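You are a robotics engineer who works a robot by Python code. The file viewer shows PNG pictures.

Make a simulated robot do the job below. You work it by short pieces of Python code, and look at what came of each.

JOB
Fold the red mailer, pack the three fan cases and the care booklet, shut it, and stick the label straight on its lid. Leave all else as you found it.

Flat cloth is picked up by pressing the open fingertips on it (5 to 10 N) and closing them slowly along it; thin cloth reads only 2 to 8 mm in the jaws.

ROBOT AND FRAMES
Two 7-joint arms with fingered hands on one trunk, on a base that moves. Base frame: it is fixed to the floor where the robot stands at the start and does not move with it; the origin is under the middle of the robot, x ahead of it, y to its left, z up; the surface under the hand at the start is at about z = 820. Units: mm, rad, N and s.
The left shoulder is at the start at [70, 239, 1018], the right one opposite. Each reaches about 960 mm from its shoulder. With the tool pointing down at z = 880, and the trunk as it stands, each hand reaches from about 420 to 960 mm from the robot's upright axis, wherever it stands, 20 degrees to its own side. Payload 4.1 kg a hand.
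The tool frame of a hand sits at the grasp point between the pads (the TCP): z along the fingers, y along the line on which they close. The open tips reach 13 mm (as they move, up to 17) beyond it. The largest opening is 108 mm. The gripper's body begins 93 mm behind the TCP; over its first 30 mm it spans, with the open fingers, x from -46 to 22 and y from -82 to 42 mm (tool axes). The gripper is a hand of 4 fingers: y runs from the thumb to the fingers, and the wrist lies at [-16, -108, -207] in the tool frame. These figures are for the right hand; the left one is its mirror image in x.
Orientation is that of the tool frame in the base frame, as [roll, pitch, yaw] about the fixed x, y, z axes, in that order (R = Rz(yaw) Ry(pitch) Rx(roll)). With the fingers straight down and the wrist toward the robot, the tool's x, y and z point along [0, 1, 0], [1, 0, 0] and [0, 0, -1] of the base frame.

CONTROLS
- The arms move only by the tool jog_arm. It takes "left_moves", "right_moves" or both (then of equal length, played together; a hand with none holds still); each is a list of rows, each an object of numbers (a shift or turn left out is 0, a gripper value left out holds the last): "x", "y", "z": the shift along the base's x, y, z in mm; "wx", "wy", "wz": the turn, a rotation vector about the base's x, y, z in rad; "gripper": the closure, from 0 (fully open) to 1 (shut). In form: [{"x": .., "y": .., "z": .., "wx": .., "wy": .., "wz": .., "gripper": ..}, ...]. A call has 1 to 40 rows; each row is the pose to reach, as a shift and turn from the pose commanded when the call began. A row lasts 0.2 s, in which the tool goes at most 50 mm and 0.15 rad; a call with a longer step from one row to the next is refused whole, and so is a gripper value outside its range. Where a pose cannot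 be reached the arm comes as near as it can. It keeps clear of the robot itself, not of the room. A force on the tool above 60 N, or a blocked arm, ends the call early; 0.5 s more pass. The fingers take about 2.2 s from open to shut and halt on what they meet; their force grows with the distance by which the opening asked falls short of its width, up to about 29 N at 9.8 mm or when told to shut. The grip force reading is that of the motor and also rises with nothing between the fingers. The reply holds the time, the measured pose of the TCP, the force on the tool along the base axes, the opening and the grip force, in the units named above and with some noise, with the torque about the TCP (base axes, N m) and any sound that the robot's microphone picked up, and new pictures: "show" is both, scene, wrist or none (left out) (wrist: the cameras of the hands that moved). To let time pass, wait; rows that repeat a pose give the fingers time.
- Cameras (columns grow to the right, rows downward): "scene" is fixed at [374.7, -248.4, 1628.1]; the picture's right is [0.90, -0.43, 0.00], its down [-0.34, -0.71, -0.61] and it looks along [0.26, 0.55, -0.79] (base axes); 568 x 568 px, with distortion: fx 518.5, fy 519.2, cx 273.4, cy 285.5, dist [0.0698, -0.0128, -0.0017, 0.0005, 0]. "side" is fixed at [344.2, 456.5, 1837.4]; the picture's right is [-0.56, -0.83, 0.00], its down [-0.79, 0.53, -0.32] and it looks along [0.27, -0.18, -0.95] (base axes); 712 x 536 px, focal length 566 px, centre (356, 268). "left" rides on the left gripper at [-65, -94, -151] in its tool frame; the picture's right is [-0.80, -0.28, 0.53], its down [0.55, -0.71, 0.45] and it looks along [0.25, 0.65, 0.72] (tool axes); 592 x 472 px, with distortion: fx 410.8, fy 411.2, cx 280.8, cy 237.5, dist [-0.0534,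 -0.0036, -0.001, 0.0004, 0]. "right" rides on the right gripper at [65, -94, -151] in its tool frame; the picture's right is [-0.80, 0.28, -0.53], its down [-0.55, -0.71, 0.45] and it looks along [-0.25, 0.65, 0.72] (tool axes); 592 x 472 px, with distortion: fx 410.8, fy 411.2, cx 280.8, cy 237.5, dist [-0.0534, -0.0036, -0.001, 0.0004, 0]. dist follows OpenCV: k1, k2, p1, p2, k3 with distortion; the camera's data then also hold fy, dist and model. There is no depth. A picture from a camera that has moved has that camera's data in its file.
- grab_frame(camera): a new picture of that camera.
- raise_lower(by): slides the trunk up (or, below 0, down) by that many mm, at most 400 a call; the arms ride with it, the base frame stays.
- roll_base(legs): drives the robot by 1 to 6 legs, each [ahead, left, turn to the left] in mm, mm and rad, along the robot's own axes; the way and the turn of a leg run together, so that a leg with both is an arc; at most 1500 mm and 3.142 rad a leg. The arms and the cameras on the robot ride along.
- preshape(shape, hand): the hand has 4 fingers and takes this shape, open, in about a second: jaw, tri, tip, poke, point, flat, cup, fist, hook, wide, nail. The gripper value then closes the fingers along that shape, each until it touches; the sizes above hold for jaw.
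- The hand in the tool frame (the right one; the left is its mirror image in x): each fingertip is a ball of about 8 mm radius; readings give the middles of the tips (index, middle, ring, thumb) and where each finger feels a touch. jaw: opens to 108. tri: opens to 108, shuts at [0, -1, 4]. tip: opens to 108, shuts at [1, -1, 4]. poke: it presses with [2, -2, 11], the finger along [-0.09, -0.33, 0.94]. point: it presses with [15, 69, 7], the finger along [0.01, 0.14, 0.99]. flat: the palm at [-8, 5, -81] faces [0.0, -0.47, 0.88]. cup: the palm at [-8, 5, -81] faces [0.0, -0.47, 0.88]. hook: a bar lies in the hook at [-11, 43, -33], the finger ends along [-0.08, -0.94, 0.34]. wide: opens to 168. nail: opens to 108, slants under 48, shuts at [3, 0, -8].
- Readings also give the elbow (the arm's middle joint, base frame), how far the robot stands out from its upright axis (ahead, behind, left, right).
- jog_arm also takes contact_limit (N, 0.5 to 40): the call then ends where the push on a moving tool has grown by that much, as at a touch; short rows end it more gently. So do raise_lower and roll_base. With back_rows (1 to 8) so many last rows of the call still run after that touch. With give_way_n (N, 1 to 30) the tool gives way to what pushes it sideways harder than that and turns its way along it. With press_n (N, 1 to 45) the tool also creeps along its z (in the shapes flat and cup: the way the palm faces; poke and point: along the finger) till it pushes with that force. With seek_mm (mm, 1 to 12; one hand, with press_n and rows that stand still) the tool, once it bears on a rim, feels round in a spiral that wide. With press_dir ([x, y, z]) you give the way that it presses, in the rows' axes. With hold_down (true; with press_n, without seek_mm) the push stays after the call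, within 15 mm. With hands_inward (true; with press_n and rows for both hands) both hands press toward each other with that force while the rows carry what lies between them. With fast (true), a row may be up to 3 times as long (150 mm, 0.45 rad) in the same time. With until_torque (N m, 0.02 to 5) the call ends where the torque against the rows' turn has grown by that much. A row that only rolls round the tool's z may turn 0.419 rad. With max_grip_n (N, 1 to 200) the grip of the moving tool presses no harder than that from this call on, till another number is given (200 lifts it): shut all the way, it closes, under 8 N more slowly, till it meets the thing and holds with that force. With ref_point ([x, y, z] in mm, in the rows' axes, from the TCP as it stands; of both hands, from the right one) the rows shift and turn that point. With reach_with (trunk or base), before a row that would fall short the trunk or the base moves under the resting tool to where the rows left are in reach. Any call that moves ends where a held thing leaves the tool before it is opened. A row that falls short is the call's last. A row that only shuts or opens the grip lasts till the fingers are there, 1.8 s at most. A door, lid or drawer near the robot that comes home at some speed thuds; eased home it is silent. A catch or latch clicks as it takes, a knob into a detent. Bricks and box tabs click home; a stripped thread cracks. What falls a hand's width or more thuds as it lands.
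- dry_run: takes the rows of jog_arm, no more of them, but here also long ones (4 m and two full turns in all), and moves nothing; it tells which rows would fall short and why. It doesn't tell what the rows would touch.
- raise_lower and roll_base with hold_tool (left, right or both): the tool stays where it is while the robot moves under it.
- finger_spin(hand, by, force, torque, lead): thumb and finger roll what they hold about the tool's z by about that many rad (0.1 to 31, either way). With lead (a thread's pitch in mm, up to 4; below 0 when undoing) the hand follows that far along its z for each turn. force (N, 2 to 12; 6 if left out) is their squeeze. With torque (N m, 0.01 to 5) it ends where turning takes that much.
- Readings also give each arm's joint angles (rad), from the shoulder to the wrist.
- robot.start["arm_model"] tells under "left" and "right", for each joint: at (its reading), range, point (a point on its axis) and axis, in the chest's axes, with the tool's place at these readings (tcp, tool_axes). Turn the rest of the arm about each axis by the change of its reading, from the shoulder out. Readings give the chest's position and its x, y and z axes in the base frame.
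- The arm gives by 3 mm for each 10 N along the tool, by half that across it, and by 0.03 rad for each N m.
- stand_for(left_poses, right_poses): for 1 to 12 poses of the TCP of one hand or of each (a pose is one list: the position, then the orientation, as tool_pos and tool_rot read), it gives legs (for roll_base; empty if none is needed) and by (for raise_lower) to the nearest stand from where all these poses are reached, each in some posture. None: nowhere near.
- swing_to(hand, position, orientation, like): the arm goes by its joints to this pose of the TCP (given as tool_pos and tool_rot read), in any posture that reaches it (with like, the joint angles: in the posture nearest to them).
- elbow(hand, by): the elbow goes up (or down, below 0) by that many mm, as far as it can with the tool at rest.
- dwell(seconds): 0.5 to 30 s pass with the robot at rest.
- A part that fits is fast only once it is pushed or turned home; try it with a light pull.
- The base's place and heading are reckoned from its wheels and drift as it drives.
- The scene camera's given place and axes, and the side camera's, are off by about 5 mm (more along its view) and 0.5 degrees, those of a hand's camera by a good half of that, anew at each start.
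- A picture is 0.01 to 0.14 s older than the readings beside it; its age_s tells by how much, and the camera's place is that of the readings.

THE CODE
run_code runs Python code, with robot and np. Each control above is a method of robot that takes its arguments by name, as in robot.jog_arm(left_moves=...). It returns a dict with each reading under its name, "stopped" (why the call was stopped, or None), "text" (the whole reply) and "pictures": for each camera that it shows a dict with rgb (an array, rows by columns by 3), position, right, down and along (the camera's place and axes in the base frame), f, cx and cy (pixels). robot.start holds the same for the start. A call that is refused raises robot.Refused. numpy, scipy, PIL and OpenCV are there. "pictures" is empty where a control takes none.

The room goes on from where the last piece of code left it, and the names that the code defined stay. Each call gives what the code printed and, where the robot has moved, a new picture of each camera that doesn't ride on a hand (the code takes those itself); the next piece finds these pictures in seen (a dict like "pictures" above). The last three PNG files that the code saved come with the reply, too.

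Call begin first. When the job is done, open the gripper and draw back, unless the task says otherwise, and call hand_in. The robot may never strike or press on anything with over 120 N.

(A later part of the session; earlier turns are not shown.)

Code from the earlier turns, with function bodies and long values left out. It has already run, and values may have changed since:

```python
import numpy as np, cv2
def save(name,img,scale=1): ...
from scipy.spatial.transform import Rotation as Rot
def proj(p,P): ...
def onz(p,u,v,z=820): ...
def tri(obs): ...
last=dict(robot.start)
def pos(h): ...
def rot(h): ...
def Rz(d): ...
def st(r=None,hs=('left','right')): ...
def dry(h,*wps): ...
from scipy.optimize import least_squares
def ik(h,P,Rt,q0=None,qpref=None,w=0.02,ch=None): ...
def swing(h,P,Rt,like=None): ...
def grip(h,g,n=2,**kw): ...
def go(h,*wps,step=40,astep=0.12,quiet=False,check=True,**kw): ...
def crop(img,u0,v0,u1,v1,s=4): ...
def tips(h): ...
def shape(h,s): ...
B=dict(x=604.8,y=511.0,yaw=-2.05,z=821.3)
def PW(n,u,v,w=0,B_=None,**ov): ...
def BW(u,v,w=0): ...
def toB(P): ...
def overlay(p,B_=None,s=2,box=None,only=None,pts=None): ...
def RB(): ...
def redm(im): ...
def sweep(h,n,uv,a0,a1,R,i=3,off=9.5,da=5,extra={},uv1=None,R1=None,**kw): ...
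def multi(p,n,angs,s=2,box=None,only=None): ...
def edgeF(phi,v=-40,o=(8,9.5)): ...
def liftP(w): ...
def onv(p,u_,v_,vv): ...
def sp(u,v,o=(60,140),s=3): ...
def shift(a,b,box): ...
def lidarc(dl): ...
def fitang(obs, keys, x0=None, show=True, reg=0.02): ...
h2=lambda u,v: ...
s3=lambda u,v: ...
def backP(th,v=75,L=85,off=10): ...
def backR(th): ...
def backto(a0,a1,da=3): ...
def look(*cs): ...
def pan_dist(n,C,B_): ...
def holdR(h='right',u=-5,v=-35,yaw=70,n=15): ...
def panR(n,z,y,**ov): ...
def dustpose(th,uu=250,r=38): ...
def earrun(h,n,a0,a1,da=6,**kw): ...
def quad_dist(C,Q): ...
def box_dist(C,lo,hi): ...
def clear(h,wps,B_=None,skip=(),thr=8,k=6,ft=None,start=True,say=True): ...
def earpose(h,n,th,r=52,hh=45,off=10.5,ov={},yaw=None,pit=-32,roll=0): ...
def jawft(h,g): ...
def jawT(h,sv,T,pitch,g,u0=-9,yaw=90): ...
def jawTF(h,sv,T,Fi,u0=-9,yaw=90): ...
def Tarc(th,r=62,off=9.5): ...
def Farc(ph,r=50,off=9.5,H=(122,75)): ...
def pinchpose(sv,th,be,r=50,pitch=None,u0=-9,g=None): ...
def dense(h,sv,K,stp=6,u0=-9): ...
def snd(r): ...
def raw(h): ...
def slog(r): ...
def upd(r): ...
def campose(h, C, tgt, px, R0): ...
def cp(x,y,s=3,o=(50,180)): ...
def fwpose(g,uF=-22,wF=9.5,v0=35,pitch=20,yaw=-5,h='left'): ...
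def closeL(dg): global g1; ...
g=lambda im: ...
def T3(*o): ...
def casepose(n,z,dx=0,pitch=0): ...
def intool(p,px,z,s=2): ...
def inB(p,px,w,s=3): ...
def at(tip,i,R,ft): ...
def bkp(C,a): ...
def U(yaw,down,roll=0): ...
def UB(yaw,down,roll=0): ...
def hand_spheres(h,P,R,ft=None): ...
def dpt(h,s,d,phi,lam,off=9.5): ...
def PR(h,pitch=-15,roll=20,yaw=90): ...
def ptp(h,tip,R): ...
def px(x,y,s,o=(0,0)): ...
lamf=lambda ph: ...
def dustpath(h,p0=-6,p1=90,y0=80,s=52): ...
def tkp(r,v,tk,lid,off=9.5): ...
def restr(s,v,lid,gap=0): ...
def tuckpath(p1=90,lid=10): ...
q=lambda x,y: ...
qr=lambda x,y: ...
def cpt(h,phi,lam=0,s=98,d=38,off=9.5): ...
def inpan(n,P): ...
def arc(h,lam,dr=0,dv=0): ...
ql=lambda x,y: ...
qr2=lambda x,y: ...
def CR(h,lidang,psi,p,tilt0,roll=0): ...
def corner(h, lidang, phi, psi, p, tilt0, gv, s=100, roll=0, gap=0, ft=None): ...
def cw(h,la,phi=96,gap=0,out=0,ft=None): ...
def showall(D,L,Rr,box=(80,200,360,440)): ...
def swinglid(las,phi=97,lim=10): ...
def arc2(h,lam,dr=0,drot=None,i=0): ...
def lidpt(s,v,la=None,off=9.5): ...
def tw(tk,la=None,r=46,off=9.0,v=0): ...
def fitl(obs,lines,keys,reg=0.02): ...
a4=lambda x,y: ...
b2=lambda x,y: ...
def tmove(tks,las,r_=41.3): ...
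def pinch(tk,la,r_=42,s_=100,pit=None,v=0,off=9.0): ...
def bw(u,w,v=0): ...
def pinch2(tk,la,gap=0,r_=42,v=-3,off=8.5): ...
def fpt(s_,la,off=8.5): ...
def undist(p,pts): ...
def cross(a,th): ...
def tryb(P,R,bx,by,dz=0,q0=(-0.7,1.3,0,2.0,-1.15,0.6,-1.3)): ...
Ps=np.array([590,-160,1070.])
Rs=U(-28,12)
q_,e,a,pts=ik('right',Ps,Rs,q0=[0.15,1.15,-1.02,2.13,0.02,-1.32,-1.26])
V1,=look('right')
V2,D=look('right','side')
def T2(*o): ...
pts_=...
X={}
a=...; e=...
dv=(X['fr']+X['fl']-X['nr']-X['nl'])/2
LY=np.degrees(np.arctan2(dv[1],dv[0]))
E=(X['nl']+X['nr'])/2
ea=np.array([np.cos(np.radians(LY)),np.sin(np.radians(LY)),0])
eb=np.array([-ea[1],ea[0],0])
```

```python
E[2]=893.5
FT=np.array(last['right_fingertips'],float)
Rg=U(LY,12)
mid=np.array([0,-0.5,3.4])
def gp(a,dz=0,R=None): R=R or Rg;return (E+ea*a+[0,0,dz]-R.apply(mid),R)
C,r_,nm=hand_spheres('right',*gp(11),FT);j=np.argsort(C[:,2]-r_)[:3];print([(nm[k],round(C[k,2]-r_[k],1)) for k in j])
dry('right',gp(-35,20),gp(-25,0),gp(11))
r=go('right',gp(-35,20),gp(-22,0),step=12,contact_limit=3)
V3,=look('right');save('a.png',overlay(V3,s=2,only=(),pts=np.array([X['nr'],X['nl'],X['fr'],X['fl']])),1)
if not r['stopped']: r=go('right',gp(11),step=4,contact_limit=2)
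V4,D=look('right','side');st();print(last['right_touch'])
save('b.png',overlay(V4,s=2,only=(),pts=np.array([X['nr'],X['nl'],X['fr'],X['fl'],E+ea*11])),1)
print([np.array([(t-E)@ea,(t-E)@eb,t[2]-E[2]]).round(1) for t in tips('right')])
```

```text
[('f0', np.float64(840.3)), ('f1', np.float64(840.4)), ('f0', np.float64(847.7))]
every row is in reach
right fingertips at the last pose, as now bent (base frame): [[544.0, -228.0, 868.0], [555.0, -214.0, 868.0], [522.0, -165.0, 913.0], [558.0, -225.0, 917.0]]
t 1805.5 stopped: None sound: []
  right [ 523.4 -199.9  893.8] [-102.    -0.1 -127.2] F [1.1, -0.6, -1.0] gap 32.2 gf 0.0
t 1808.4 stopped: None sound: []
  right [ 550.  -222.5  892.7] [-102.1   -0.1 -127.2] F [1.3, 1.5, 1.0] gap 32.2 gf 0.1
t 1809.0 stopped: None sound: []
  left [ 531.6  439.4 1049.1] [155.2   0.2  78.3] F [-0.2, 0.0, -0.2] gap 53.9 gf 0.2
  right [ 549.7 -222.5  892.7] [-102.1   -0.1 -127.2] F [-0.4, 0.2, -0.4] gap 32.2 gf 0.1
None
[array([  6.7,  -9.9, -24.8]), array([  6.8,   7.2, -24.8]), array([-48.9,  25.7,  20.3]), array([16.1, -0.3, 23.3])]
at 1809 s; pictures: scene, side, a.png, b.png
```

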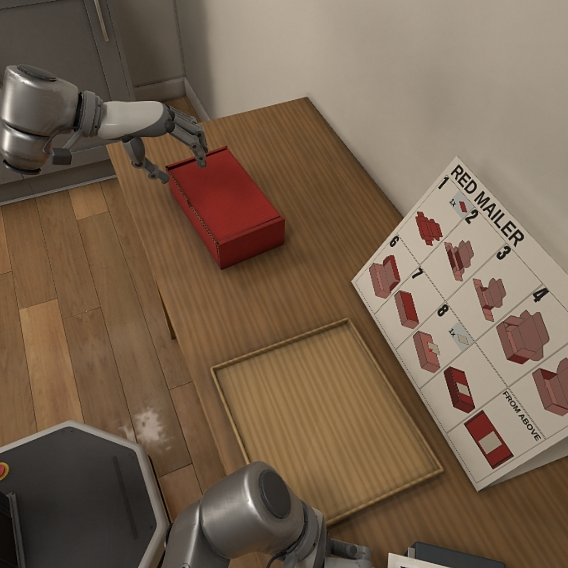

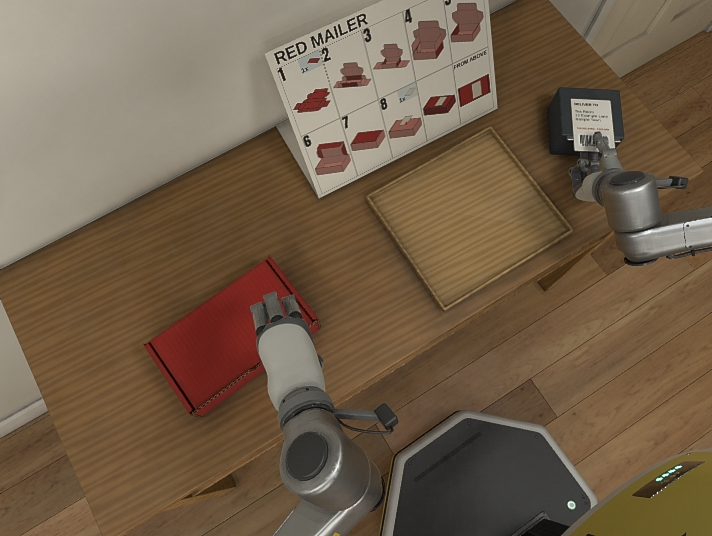

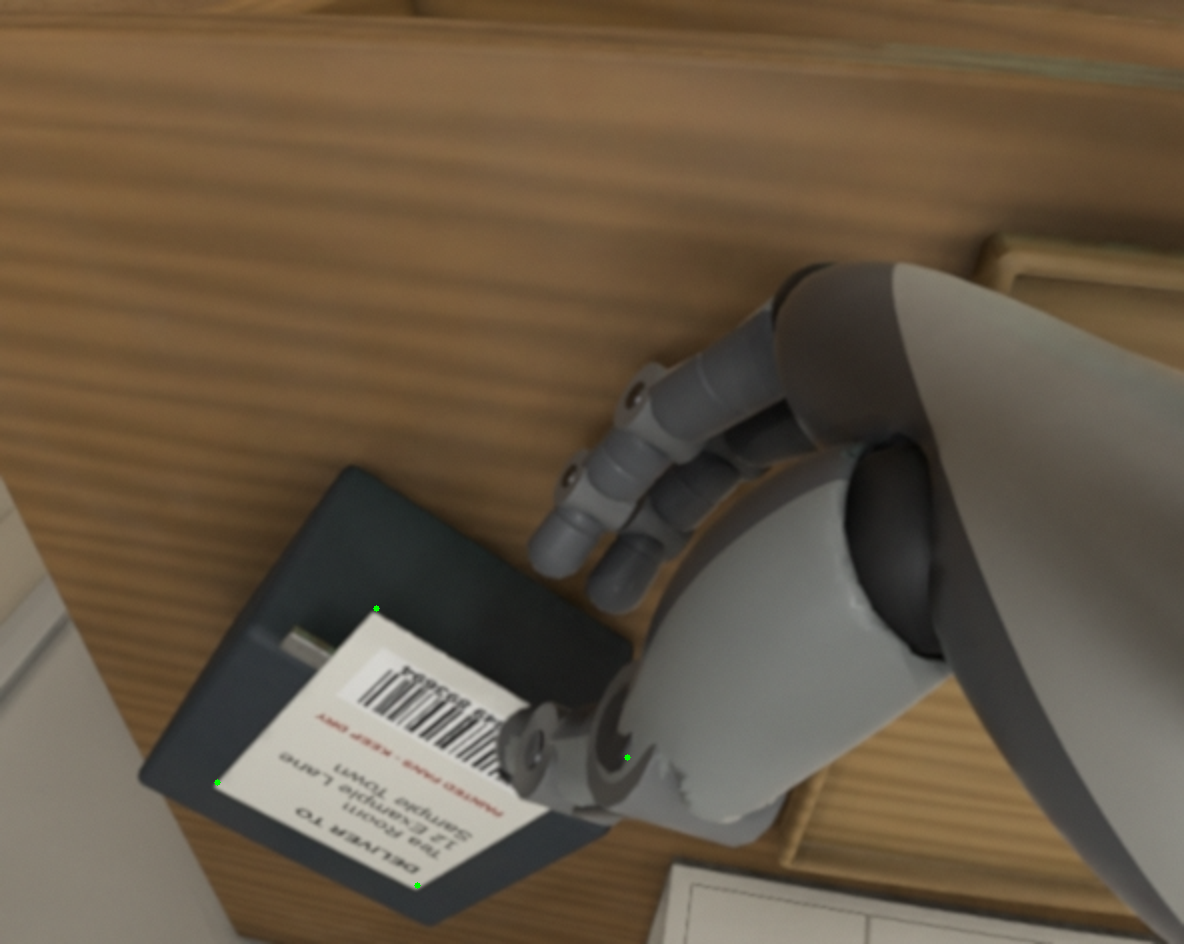

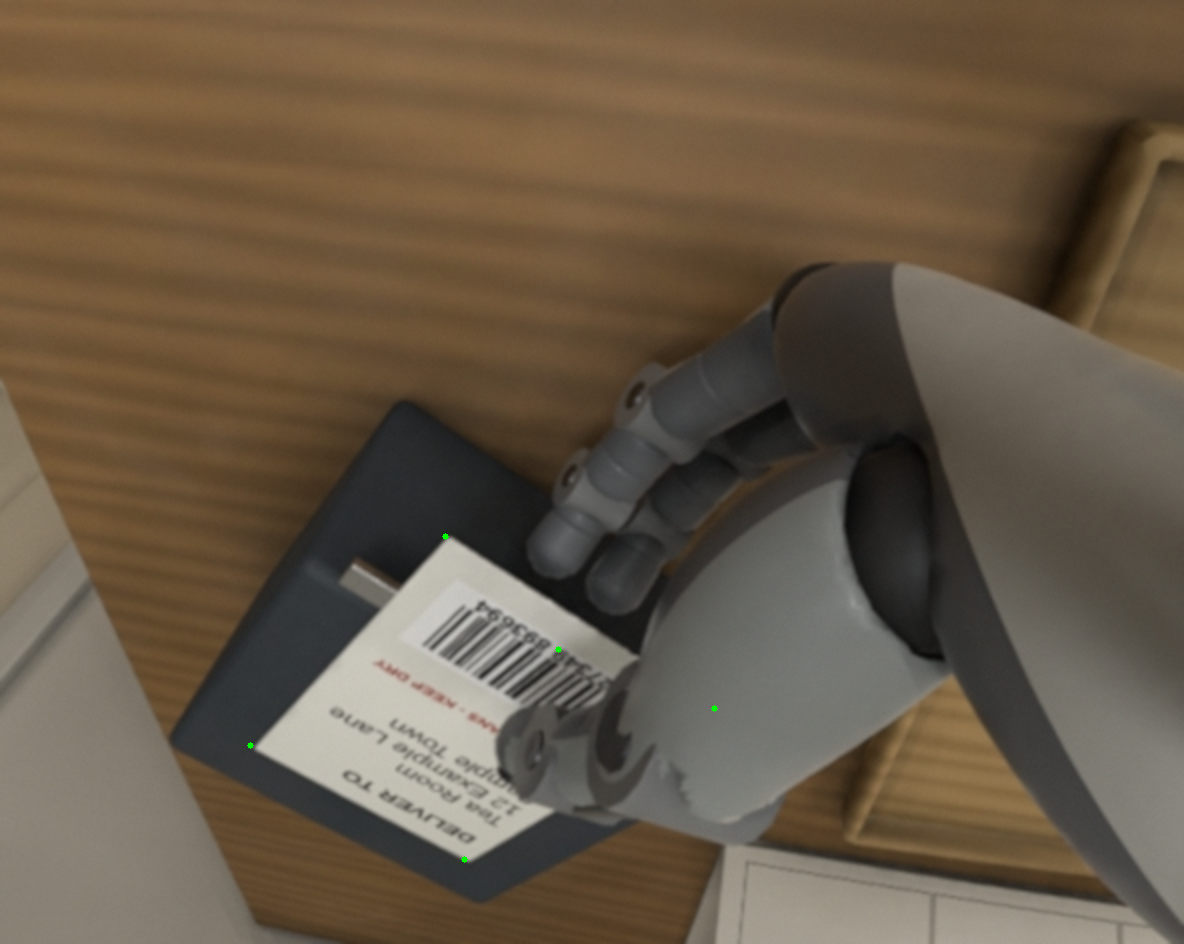

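```python
Rg=U(LY,6)
r=go('right',gp(12.5,0.5,Rg),step=3,astep=0.04,contact_limit=2)
r=grip('right',0.85,2,max_grip_n=12);r=grip('right',1.0,4,max_grip_n=12);upd(robot.dwell(seconds=1.0))
V5,D=look('right','side');st();print(last['right_touch'],last['right_fingertips'],last['right_mean force'])
save('b.png',overlay(V5,s=2,only=(),pts=np.array([X['nr'],X['nl'],X['fr'],X['fl'],E+ea*11])),1)
print([np.array([(t-E)@ea,(t-E)@eb,t[2]-E[2]]).round(1) for t in tips('right')])
```

```text
t 1810.1 stopped: None sound: []
  right [ 552.4 -221.1  894.3] [ -95.9    0.2 -127.7] F [0.3, -0.2, 0.0] gap 32.2 gf 0.0
t 1814.9 stopped: None sound: []
  left [ 531.6  439.5 1049.1] [155.2   0.2  78.3] F [-0.2, 0.4, 0.5] gap 53.9 gf 0.1
  right [ 552.6 -221.   894.8] [ -95.8    0.2 -127.7] F [0.5, 0.1, 2.8] gap 0.0 gf 12.2
[[9.8, -1.1, 3.6], [-9.7, -1.2, 2.3], None, [1.1, -1.3, 3.8]] [[9.4, 3.5, 4.4], [-10.2, 4.8, 2.9], [-27.5, -3.9, -70.8], [0.8, -6.6, 2.7]] [0.55, -0.76, 2.72]
[array([13.5, -8.1, -2.7]), array([12. , 11.5, -3.7]), array([-60.4,  29. ,  12.4]), array([12.9,  0.5,  7.6])]
at 1815 s; pictures: scene, side, b.png
```

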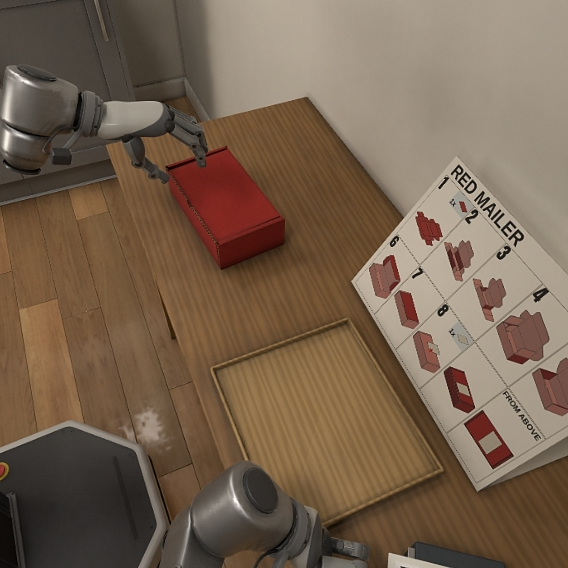

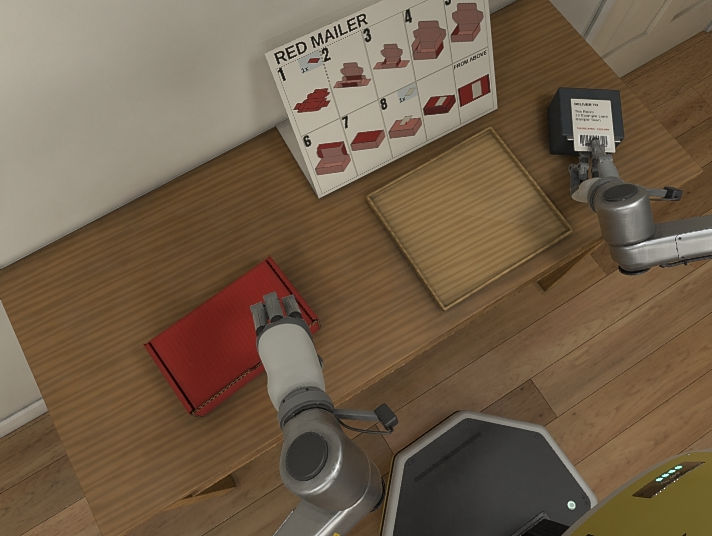

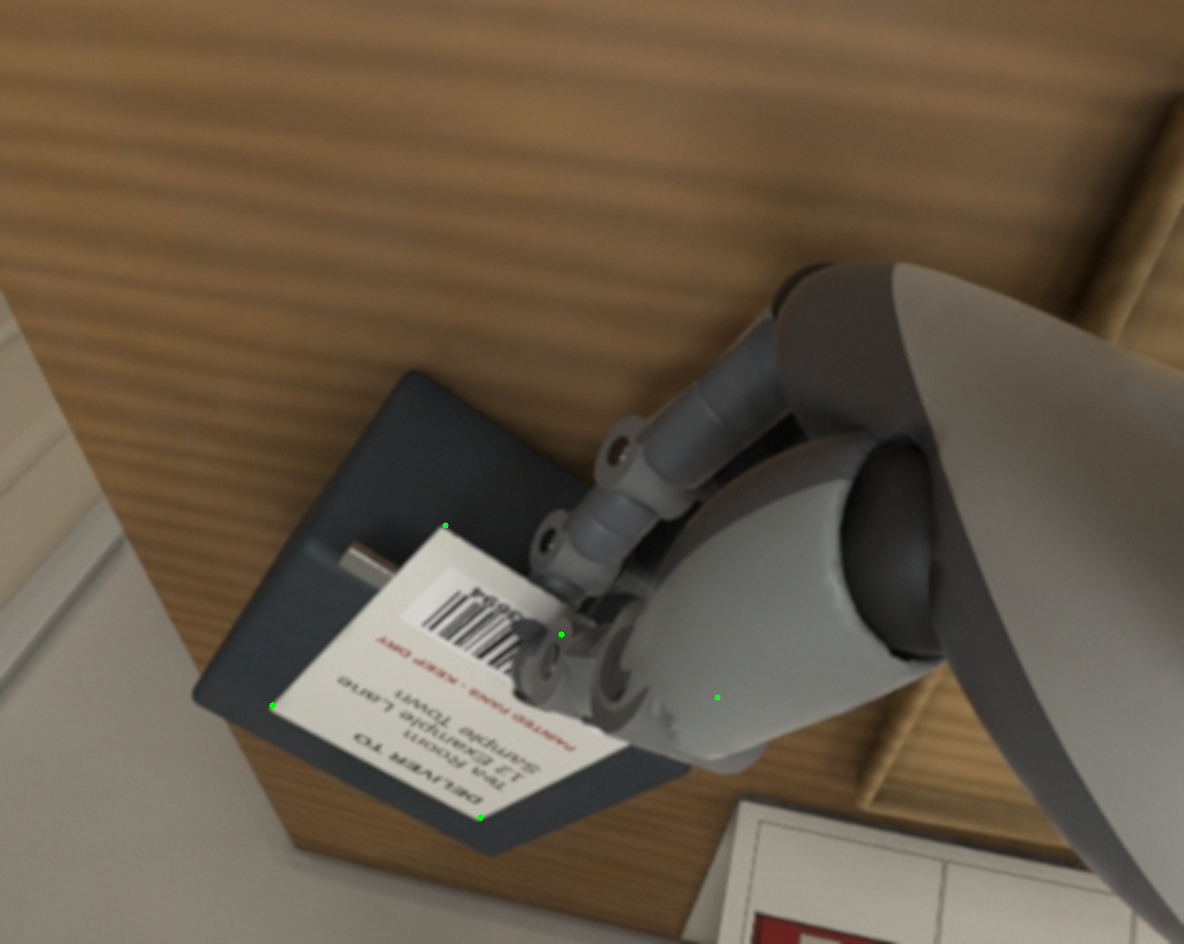

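```python
P0=pos('right');R0=rot('right');Ffar=E+ea*115
def peel(th,back=0):
    Q=Rot.from_rotvec(eb*np.radians(th));return (Ffar+Q.apply(P0-Ffar)-ea*back,Q*R0)
print([(peel(t)[0]-P0).round(1) for t in(2,5,10)])
for th in (1.5,3,5,8):
    r=go('right',peel(th),step=1.5,astep=0.02,contact_limit=6,quiet=True);upd(robot.dwell(seconds=0.5))
    print(th,r['stopped'],last['right_mean force'],last['right_touch'])
    if r['stopped']: break
V5,D=look('right','side');st()
save('b.png',overlay(V5,s=2,only=(),pts=np.array([X['nr'],X['nl'],X['fr'],X['fl'],X['dfr'],X['dfl'],X['dbot']])),1)
```

```text
[array([ 0.1, -0.1,  3.7]), array([ 0.4, -0.3,  9.2]), array([ 1.5, -1.1, 18.3])]
1.5 None [-0.06, 0.05, 0.23] [[9.7, -1.1, 3.3], [-10.3, 0.2, 2.9], None, [0.5, -1.2, 3.0]]
3 None [-0.21, 0.04, 0.34] [[9.7, -1.0, 2.2], [-10.3, -1.2, 2.7], None, [0.5, -2.5, 2.6]]
5 None [0.02, 0.42, 0.17] [[8.9, -1.2, 4.4], [-10.1, -1.2, 3.2], None, [0.9, -0.5, 3.1]]
8 None [0.1, 0.13, -0.19] [[9.2, -1.0, 3.2], [-9.7, -0.6, 3.2], None, [0.5, -1.0, 3.1]]
t 1821.9 stopped: None sound: []
  left [ 531.6  439.4 1049.1] [155.2   0.2  78.3] F [0.1, 0.0, -0.2] gap 53.9 gf 0.1
  right [ 552.8 -221.8  909.6] [-103.8    0.1 -127.9] F [-0.3, 0.7, 0.8] gap 0.0 gf 12.4
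at 1822 s; pictures: scene, side, b.png
```

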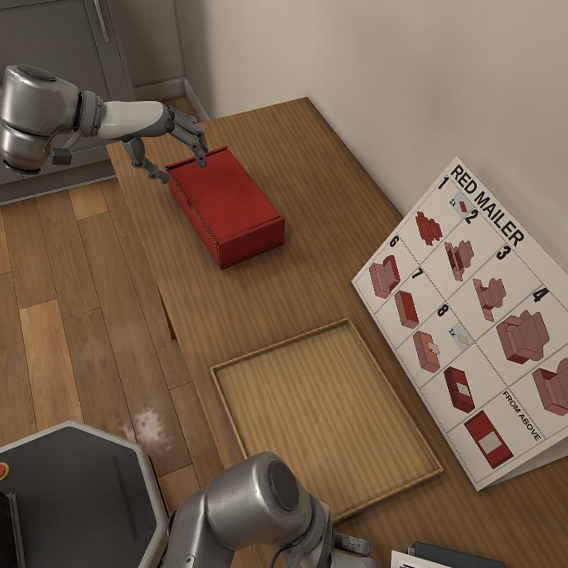

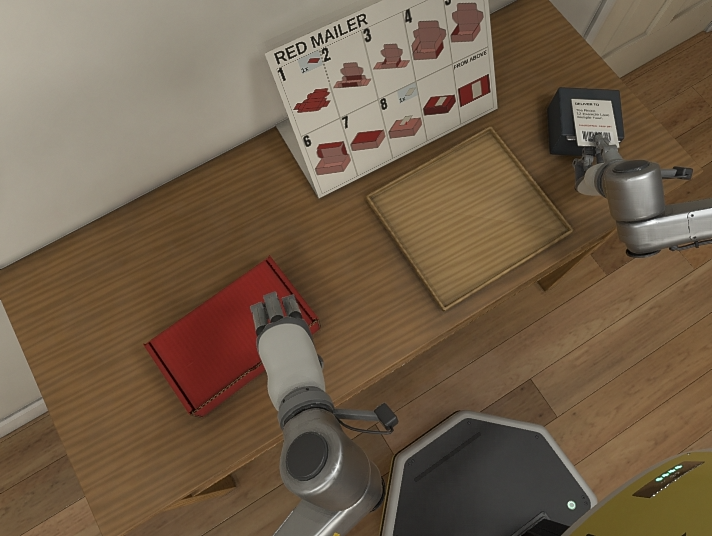

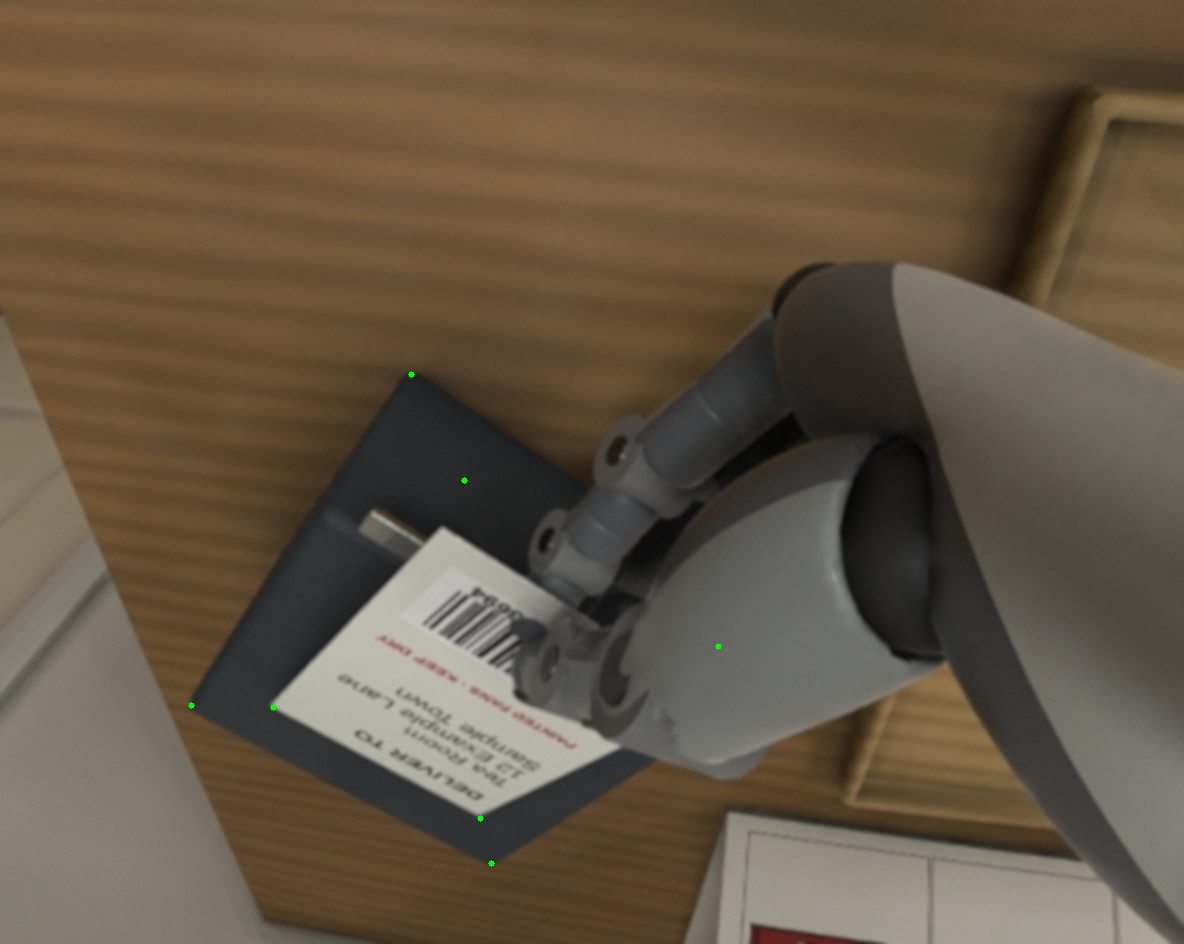

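```python
r=go('right',(pos('right')+[0,0,12],None),step=2,contact_limit=4,quiet=True);upd(robot.dwell(seconds=0.4));print(r['stopped'],last['right_mean force'])
if not r['stopped']: r=go('right',(pos('right')+[0,0,50],None),step=6,contact_limit=4)
V6,D,S=look('right','side','scene');st();print(last['right_touch'])
save('b.png',overlay(V6,s=2,only=(),pts=np.array([X['dfr'],X['dfl'],X['dbot']])),1)
save('a.png',crop(D['rgb'],530,50,680,175,6),1)
```

```text
Traceback (most recent call last):
  File "code279", line 1, in <module>
    r=go('right',(pos('right')+[0,0,12],None),step=2,contact_limit=4,quiet=True);upd(robot.dwell(seconds=0.4));print(r['stopped'],last['right_mean force'])
                                                                                     ~~~~~~~~~~~^^^^^^^^^^^^^
Refused: 0.4 is not a number from 0.5 to 30
at 1824 s; pictures: scene, side
```

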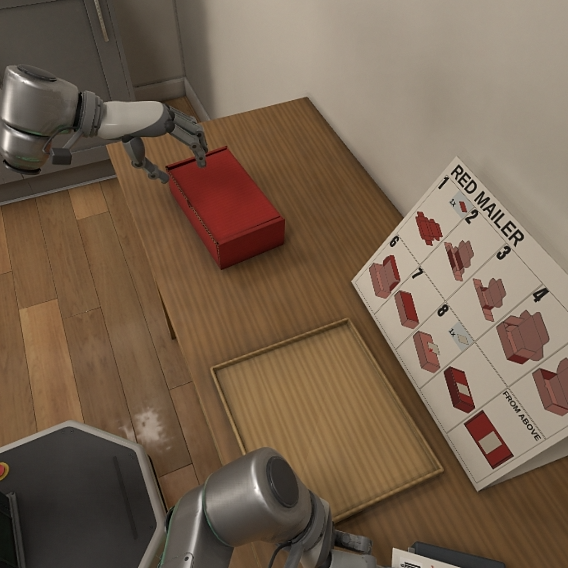

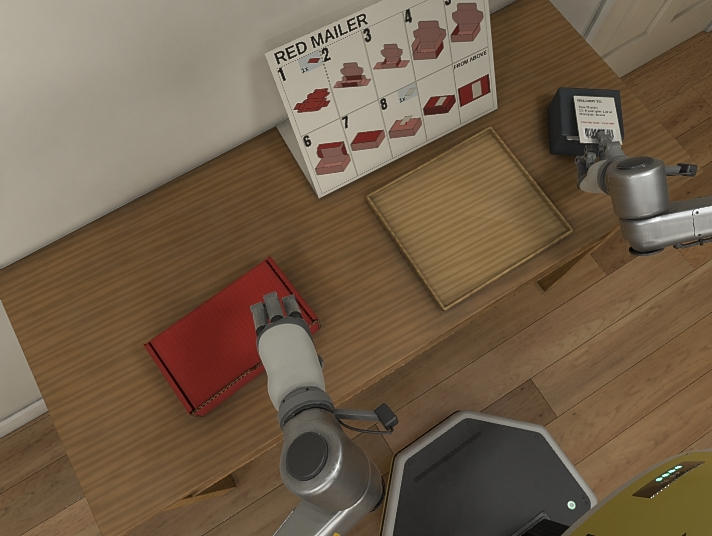

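```python
upd(robot.dwell(seconds=0.5));print(last['right_mean force'])
r=go('right',(pos('right')+[0,0,55],None),step=6,contact_limit=4)
V6,D,S=look('right','side','scene');st();print(last['right_touch'])
save('b.png',overlay(V6,s=2,only=(),pts=np.array([X['dfr'],X['dfl'],X['dbot']])),1)
save('a.png',crop(D['rgb'],530,50,680,175,6),1)
```

```text
[-0.14, 0.11, -0.23]
t 1826.8 stopped: None sound: []
  right [ 553.4 -220.8  976.6] [-103.8    0.1 -127.9] F [-0.2, -0.1, 0.1] gap 0.0 gf 11.8
t 1827.5 stopped: None sound: []
  left [ 531.6  439.3 1049.1] [155.2   0.2  78.3] F [-0.8, 0.4, -0.7] gap 53.9 gf 0.0
  right [ 553.4 -220.9  976.5] [-103.8    0.  -128. ] F [0.0, -0.9, 0.9] gap 0.0 gf 12.4
[[9.0, -0.6, 3.4], [-10.6, -0.9, 3.1], None, [1.4, -0.9, 2.8]]
at 1827 s; pictures: scene, side, b.png, a.png
```

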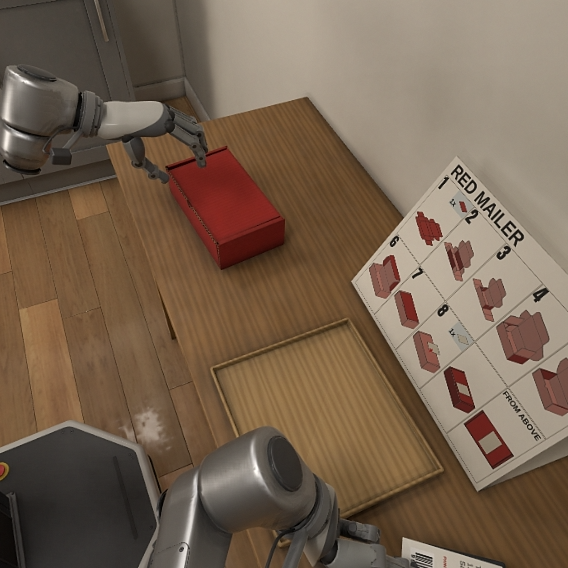

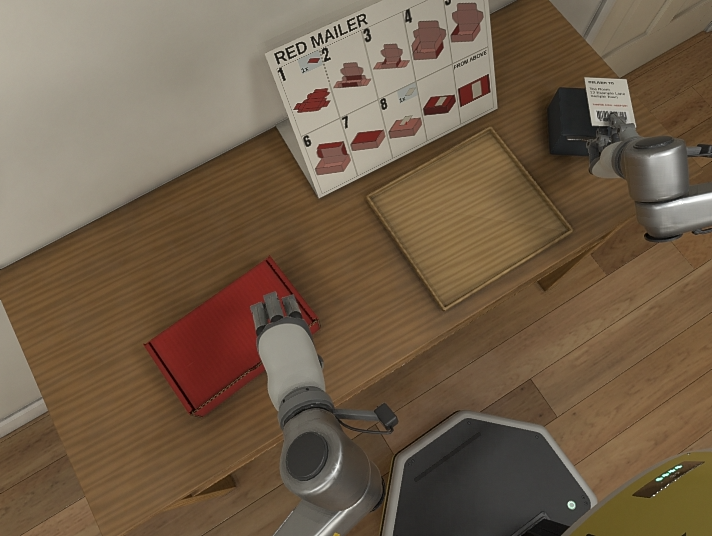

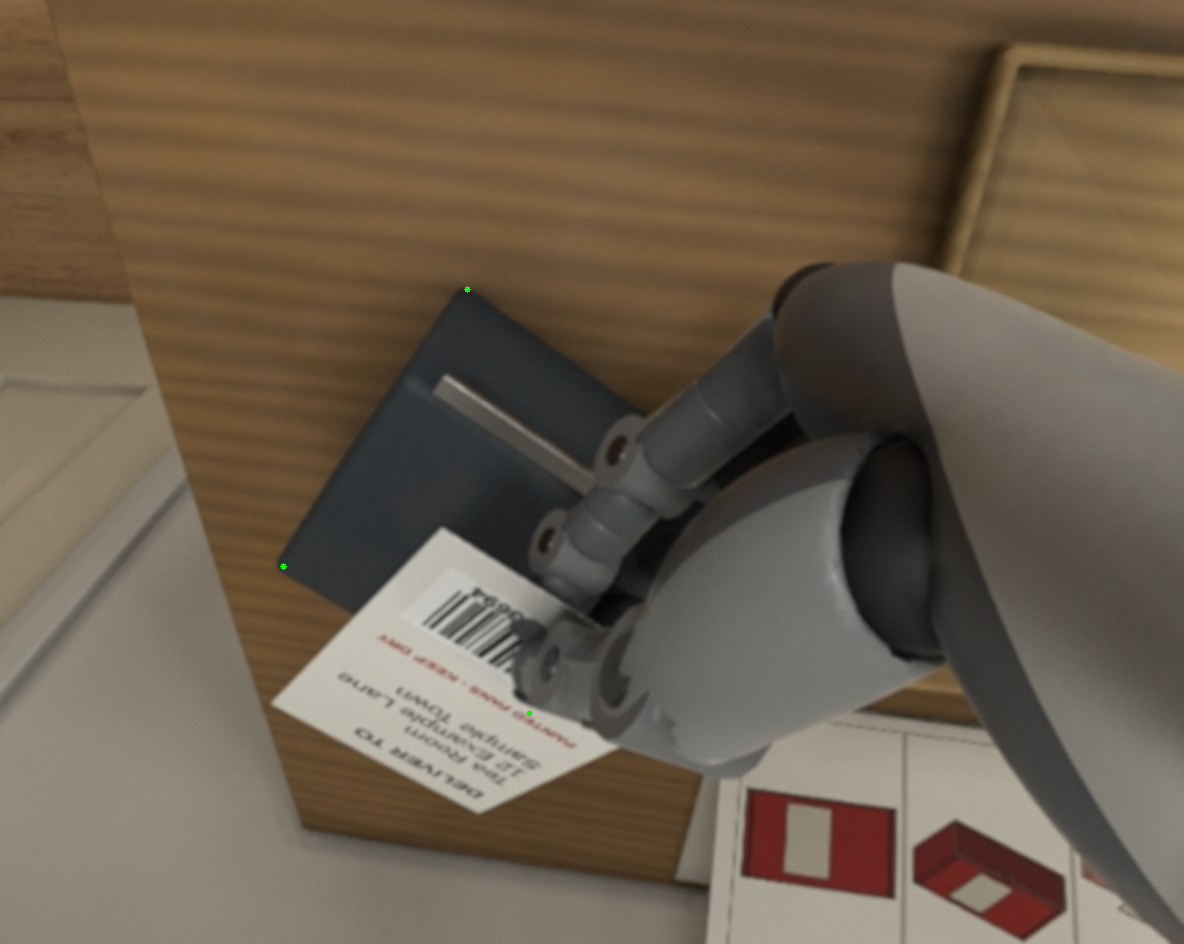

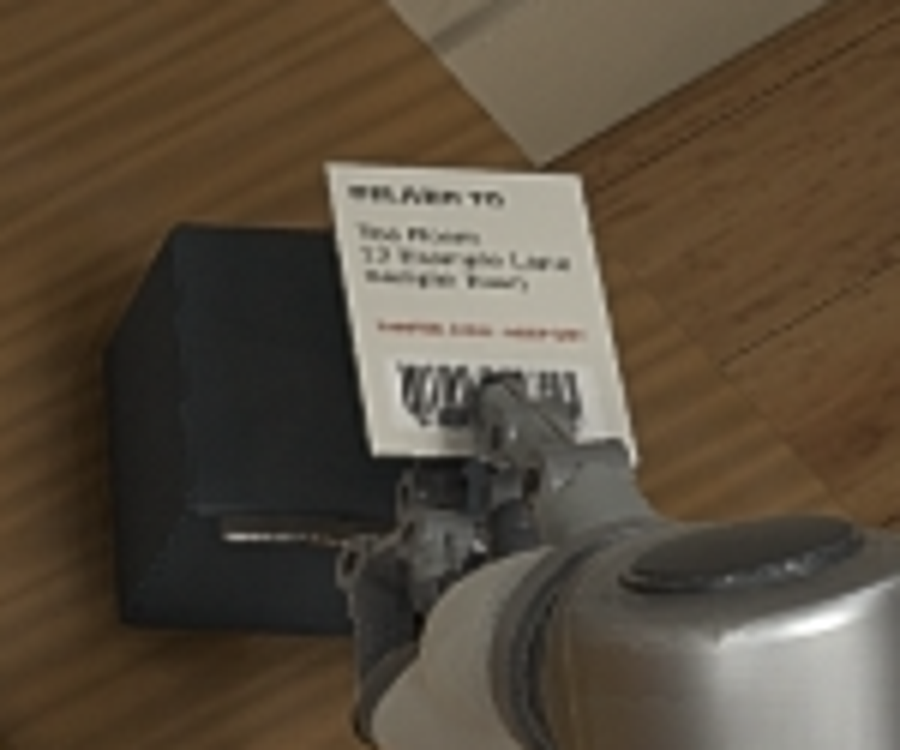

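```python
print([onz(S,u,v,0).round(0) for u,v in((5,203),(110,180),(170,125))])
print(last['left_elbow'],last['stands out'],last['robot x, y, heading'])
# label pose in tool frame
def fitlab(obs,x0):
    # x: near-edge centre (3) and rotvec (3) in the tool frame; obs=(cam,toolP,toolR,a,b,px)
    def f(x):
        R_=Rot.from_rotvec(x[3:]);return np.concatenate([proj(p,P+R.apply(x[:3]+R_.apply([-b,0,a])))[0]-np.array(q_) for p,P,R,a,b,q_ in obs]+[(x-x0)*np.array([.1,.5,.1,3,3,3])])
    r=least_squares(f,x0);print(r.x[:3].round(1),np.degrees(r.x[3:]).round(1),r.fun.round(1));return r.x
P_,R_=pos('right'),rot('right')
obs=[(V6,P_,R_,0,-38,px(443,527,2)),(V6,P_,R_,115,-38,px(271,703,2)),(V6,P_,R_,115,38,px(479,813,2))]
LX=fitlab(obs,np.array([0,-1.2,-9.5,0.1,0,0]))
def labpts(P,R,x=None):
    x=LX if x is None else x;R_=Rot.from_rotvec(x[3:]);return np.array([P+R.apply(x[:3]+R_.apply([-b,0,a])) for a,b in((0,-38),(115,-38),(115,38),(0,38))])
print(labpts(P_,R_).round(1))
print([proj(D,p_)[0].round(1) for p_ in labpts(P_,R_)],[np.round(px(a,b,6,(530,50)),1) for a,b in((636,462),(581,174),(325,162),(372,455))])
```

```text
[array([  45., 1781.,    0.]), array([ 496., 1746.,    0.]), array([ 878., 2028.,    0.])]
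[219.2, 795.3, 1124.3] [566.0, 289.0, 612.0, 666.0] [17.5, 261.1, -0.009]
[  3.9  -0.8 -11.2] [ 4.6  0.1 -0.6] [-0.   0.1 -0.1 -0.1  0.1  0.1  0.4  0.2 -0.2 -0.1  0.  -0. ]
[[ 519.2 -247.3  980.4]
 [ 608.5 -317.4  962. ]
 [ 655.3 -257.5  961.1]
 [ 566.  -187.4  979.5]]
[array([640.8, 129.8]), array([631. ,  81.4]), array([588.9,  79.1]), array([596.5, 127.3])] [array([635.6, 126.6]), array([626.4,  78.6]), array([583.8,  76.6]), array([591.6, 125.4])]
at 1827 s; pictures: none, as the robot has not moved
```

```python
r=upd(robot.roll_base(legs=[[0,380,0]]));print(r['stopped'],r['robot x, y, heading']);st()
shape('left','point')
Wv=(np.array([560,480,985.]),U(3.6,20))
dry('right',(np.array([560,320,990.]),U(-15,17)),Wv)
r=go('right',(np.array([560,320,990.]),U(-15,17)),Wv,step=20,astep=0.06)
Lv=ptp('left',BW(40,150,190),PR('left',-10,0,80))
dry('left',Lv)
r=go('left',Lv,step=25)
S,D,L,Rr=look('scene','side','left','right');st();print(last['right_touch'],last['right_joint angles'])
save('a.png',overlay(Rr,s=2,only=('lid','front','rL','rR','sR'),pts=labpts(pos('right'),rot('right'))),1)
save('b.png',overlay(L,s=2,only=('lid','front','rL','rR','sL'),pts=labpts(pos('right'),rot('right'))),1)
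```

```text
None [20.4, 643.0, -0.01]
t 1830.4 stopped: None sound: []
  left [ 536.2  822.1 1049.4] [155.2   0.2  78.3] F [0.2, 0.0, -0.3] gap 53.9 gf 0.1
  right [557.8 160.1 975.3] [-103.9    0.1 -128.1] F [-0.3, -1.0, 0.8] gap 0.0 gf 11.5
every row is in reach
right fingertips at the last pose, as now bent (base frame): [[563.0, 472.0, 981.0], [560.0, 491.0, 980.0], [493.0, 503.0, 1014.0], [565.0, 480.0, 992.0]]
t 1837.7 stopped: None sound: []
  right [559.8 481.8 987.7] [-110.     0.1  -86.5] F [0.0, -0.3, -0.4] gap 0.0 gf 12.4
every row is in reach
left fingertips at the last pose, as now bent (base frame): [[661.0, 679.0, 1011.0], [666.0, 768.0, 1057.0], [681.0, 775.0, 1064.0], [656.0, 717.0, 1033.0]]
t 1840.3 stopped: None sound: []
  left [660.4 748.9 998.3] [169.9  -0.1  13.5] F [-0.6, 0.3, 1.3] gap 0.1 gf 0.0
t 1840.9 stopped: None sound: []
  left [660.7 748.1 997.2] [170.1   0.1  13.5] F [0.0, -0.3, -0.3] gap 0.1 gf 0.1
  right [559.6 480.2 986.1] [-110.1    0.1  -86.5] F [0.1, -0.1, -0.2] gap 0.0 gf 12.0
[[9.0, -0.4, 3.9], [-10.4, -0.8, 2.7], None, [0.8, -0.7, 3.3]] [0.677, 0.86, -1.319, 2.363, 0.257, -1.541, -1.618]
at 1841 s; pictures: scene, side, a.png, b.png
```

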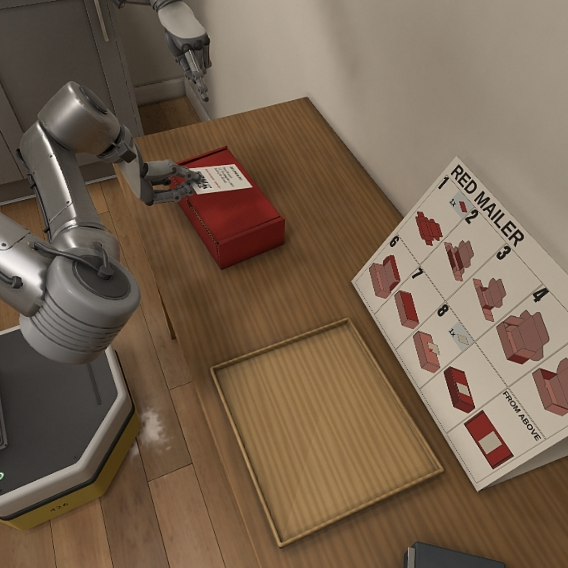

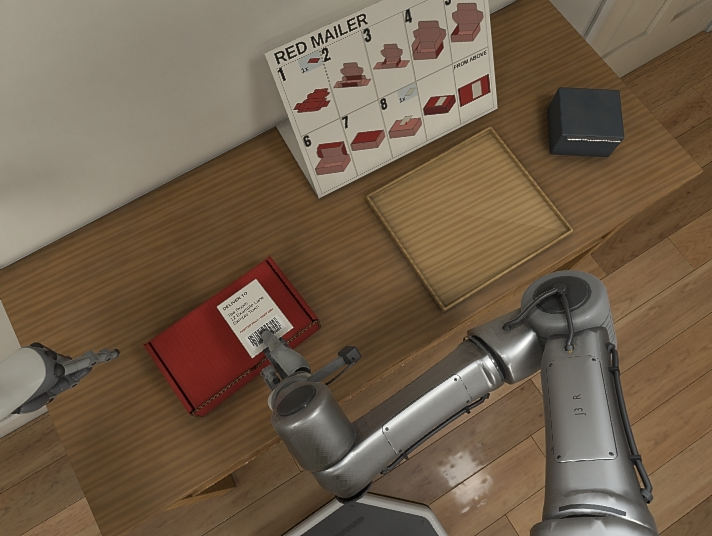

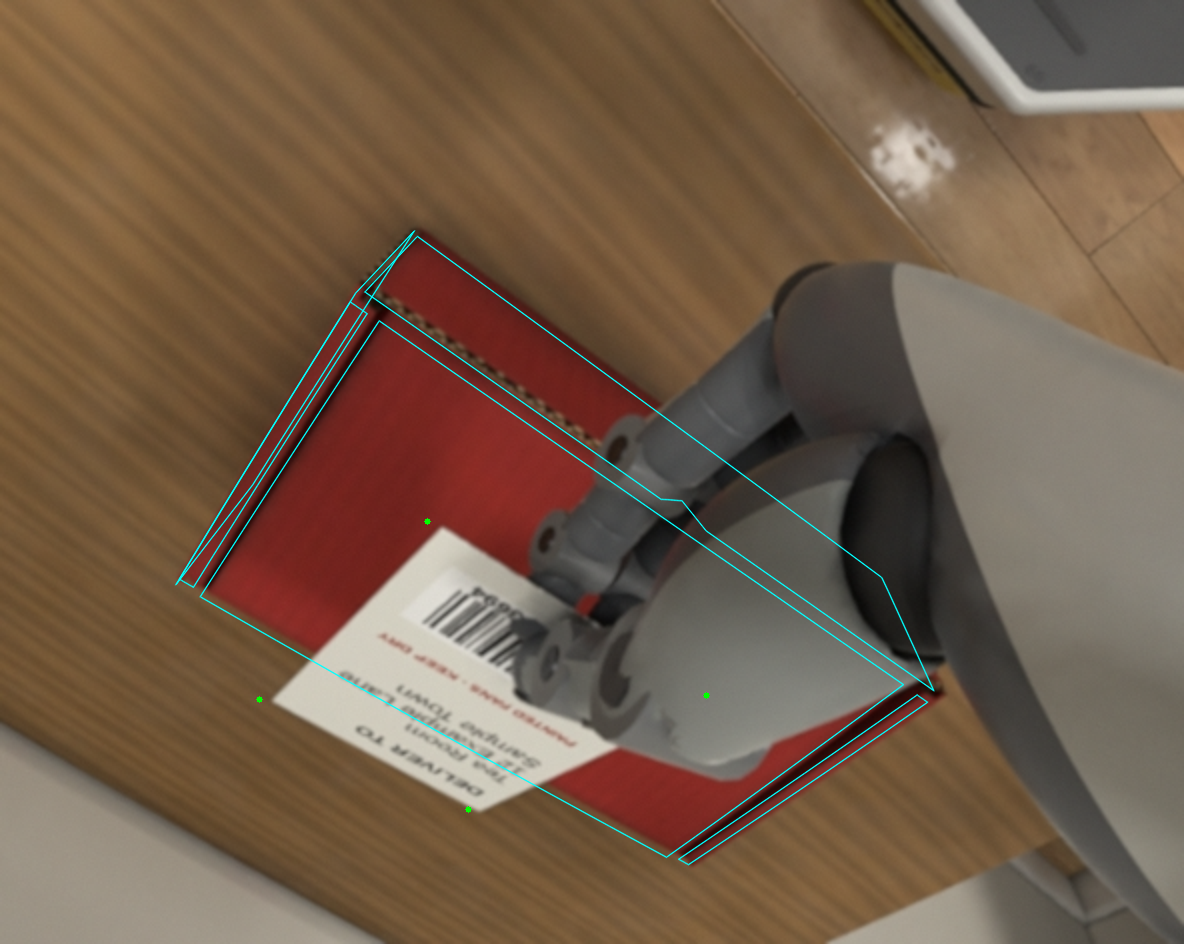

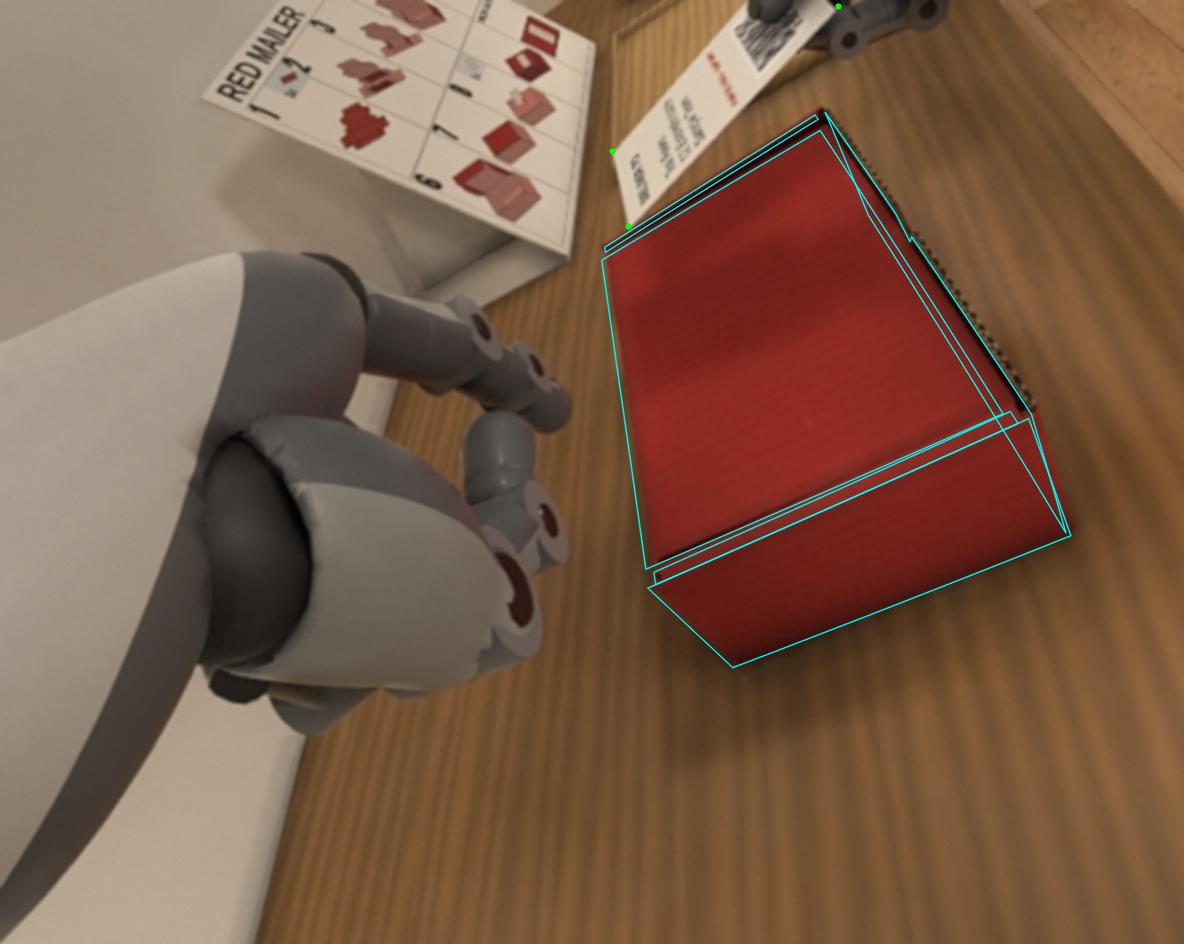

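```python
p2=lambda x,y:px(x,y,2)
obs=[(Rr,'floor',-72.5,-127.5,p2(419,228)),(Rr,'sR',72.5,-201.5,p2(182,580)),(Rr,'sL',72.5,201.5,p2(693,862)),(Rr,'sL',-72.5,201.5,p2(945,692)),(Rr,'sR',-72.5,-201.5,p2(361,287)),
(L,'floor',72.5,127.5,p2(735,666)),(L,'floor',-72.5,127.5,p2(1072,533)),(L,'sL',72.5,201.5,p2(652,584)),(L,'sL',-72.5,201.5,p2(1035,410)),(L,'sR',-72.5,-201.5,p2(822,107)),(L,'sR',72.5,-201.5,p2(604,243))]
B['back']=90;B['lid']=91.3
fitang(obs,['x','y','yaw','z'])
P_,R_=pos('right'),rot('right')
LX=fitlab([(V6,*(lambda c:c)((np.array(V6['position'])-Rot.from_euler('xyz',[0,0,0]).apply([0,0,0]),None)),0,0,(0,0))][:0]+[(Rr,P_,R_,0,-38,p2(442,527)),(Rr,P_,R_,115,-38,p2(272,701)),(Rr,P_,R_,115,38,p2(479,811)),(L,P_,R_,115,-38,p2(614,153)),(L,P_,R_,115,38,p2(631,225))],np.array([1,-1.0,-9.5,0.08,0,0]))
FG=np.array(last['right_fingertips'],float)
def labpose(tilt,gap,du=0,dv=0,dyaw=0):
    # tool pose that puts the far edge of the label over its place on the lid
    Rl=RB()*Rz(dyaw)*U(0,tilt)      # label frame: z along the label, y down
    R=Rl*Rot.from_rotvec(LX[3:]).inv()
    far=PW('lid',144.5+12.5,-20,-1.5)+RB().apply([du,dv,gap])
    near=far-Rl.apply([0,0,115])
    return (near-R.apply(LX[:3]),R)
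for tilt in(14,17,20,23,26):
    w=labpose(tilt,0);print(tilt,w[0].round(0),toB(labpts(*w)[0]).round(0),clear('right',[w],ft=FG,start=False,say=False,thr=15,skip=('other',)),np.round(ik('right',*w)[0],2))
```

```text
{'x': 628.64, 'y': 527.18, 'yaw': 3.51, 'z': 822.12} [0.3 1.1 1.8 0.7 2.7 2.4 1.7 1.5 0.1 0.  1.1 0.5 3.  0.3 0.3 0.4 0.9 2.  1.6 0.  0.6 1.8]
[  1.   -1.5 -13.1] [ 4.1  0.1 -0.4] [-0.1 -0.1 -0.6  0.   0.2  0.7  1.  -0.4  0.4  1.  -0.  -0.2 -0.4 -0.   0.  -0. ]
14 [589. 506. 919.] [-53. -58. 102.] {'front': (-7.8, 'f0', 1.0), 'lid': (-3.8, 'f1', 0.0), 'tuck': (-3.0, 'f1', 0.0)} [ 0.73  0.77 -1.47  2.11  0.15 -1.37 -1.53]
17 [591. 506. 924.] [-51. -58. 108.] {'front': (-5.9, 'f1', 1.0), 'lid': (0.2, 'f1', 0.0), 'tuck': (0.2, 'f1', 0.0)} [ 0.81  0.79 -1.52  2.13  0.26 -1.36 -1.49]
20 [592. 506. 929.] [-49. -58. 114.] {'front': (0.0, 'f1', 0.0), 'lid': (5.2, 'f1', 0.0), 'tuck': (5.2, 'f1', 0.0)} [ 0.88  0.8  -1.55  2.15  0.36 -1.35 -1.47]
23 [594. 506. 934.] [-47. -58. 119.] {'front': (6.8, 'f1', 1.0), 'lid': (11.3, 'f1', 1.0), 'tuck': (11.3, 'f1', 1.0)} [ 0.94  0.81 -1.56  2.15  0.46 -1.33 -1.47]
26 [596. 506. 939.] [-44. -58. 125.] {'front': (13.7, 'f1', 1.0)} [ 0.97  0.82 -1.54  2.16  0.56 -1.34 -1.5 ]
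at 1841 s; pictures: none, as the robot has not moved
```

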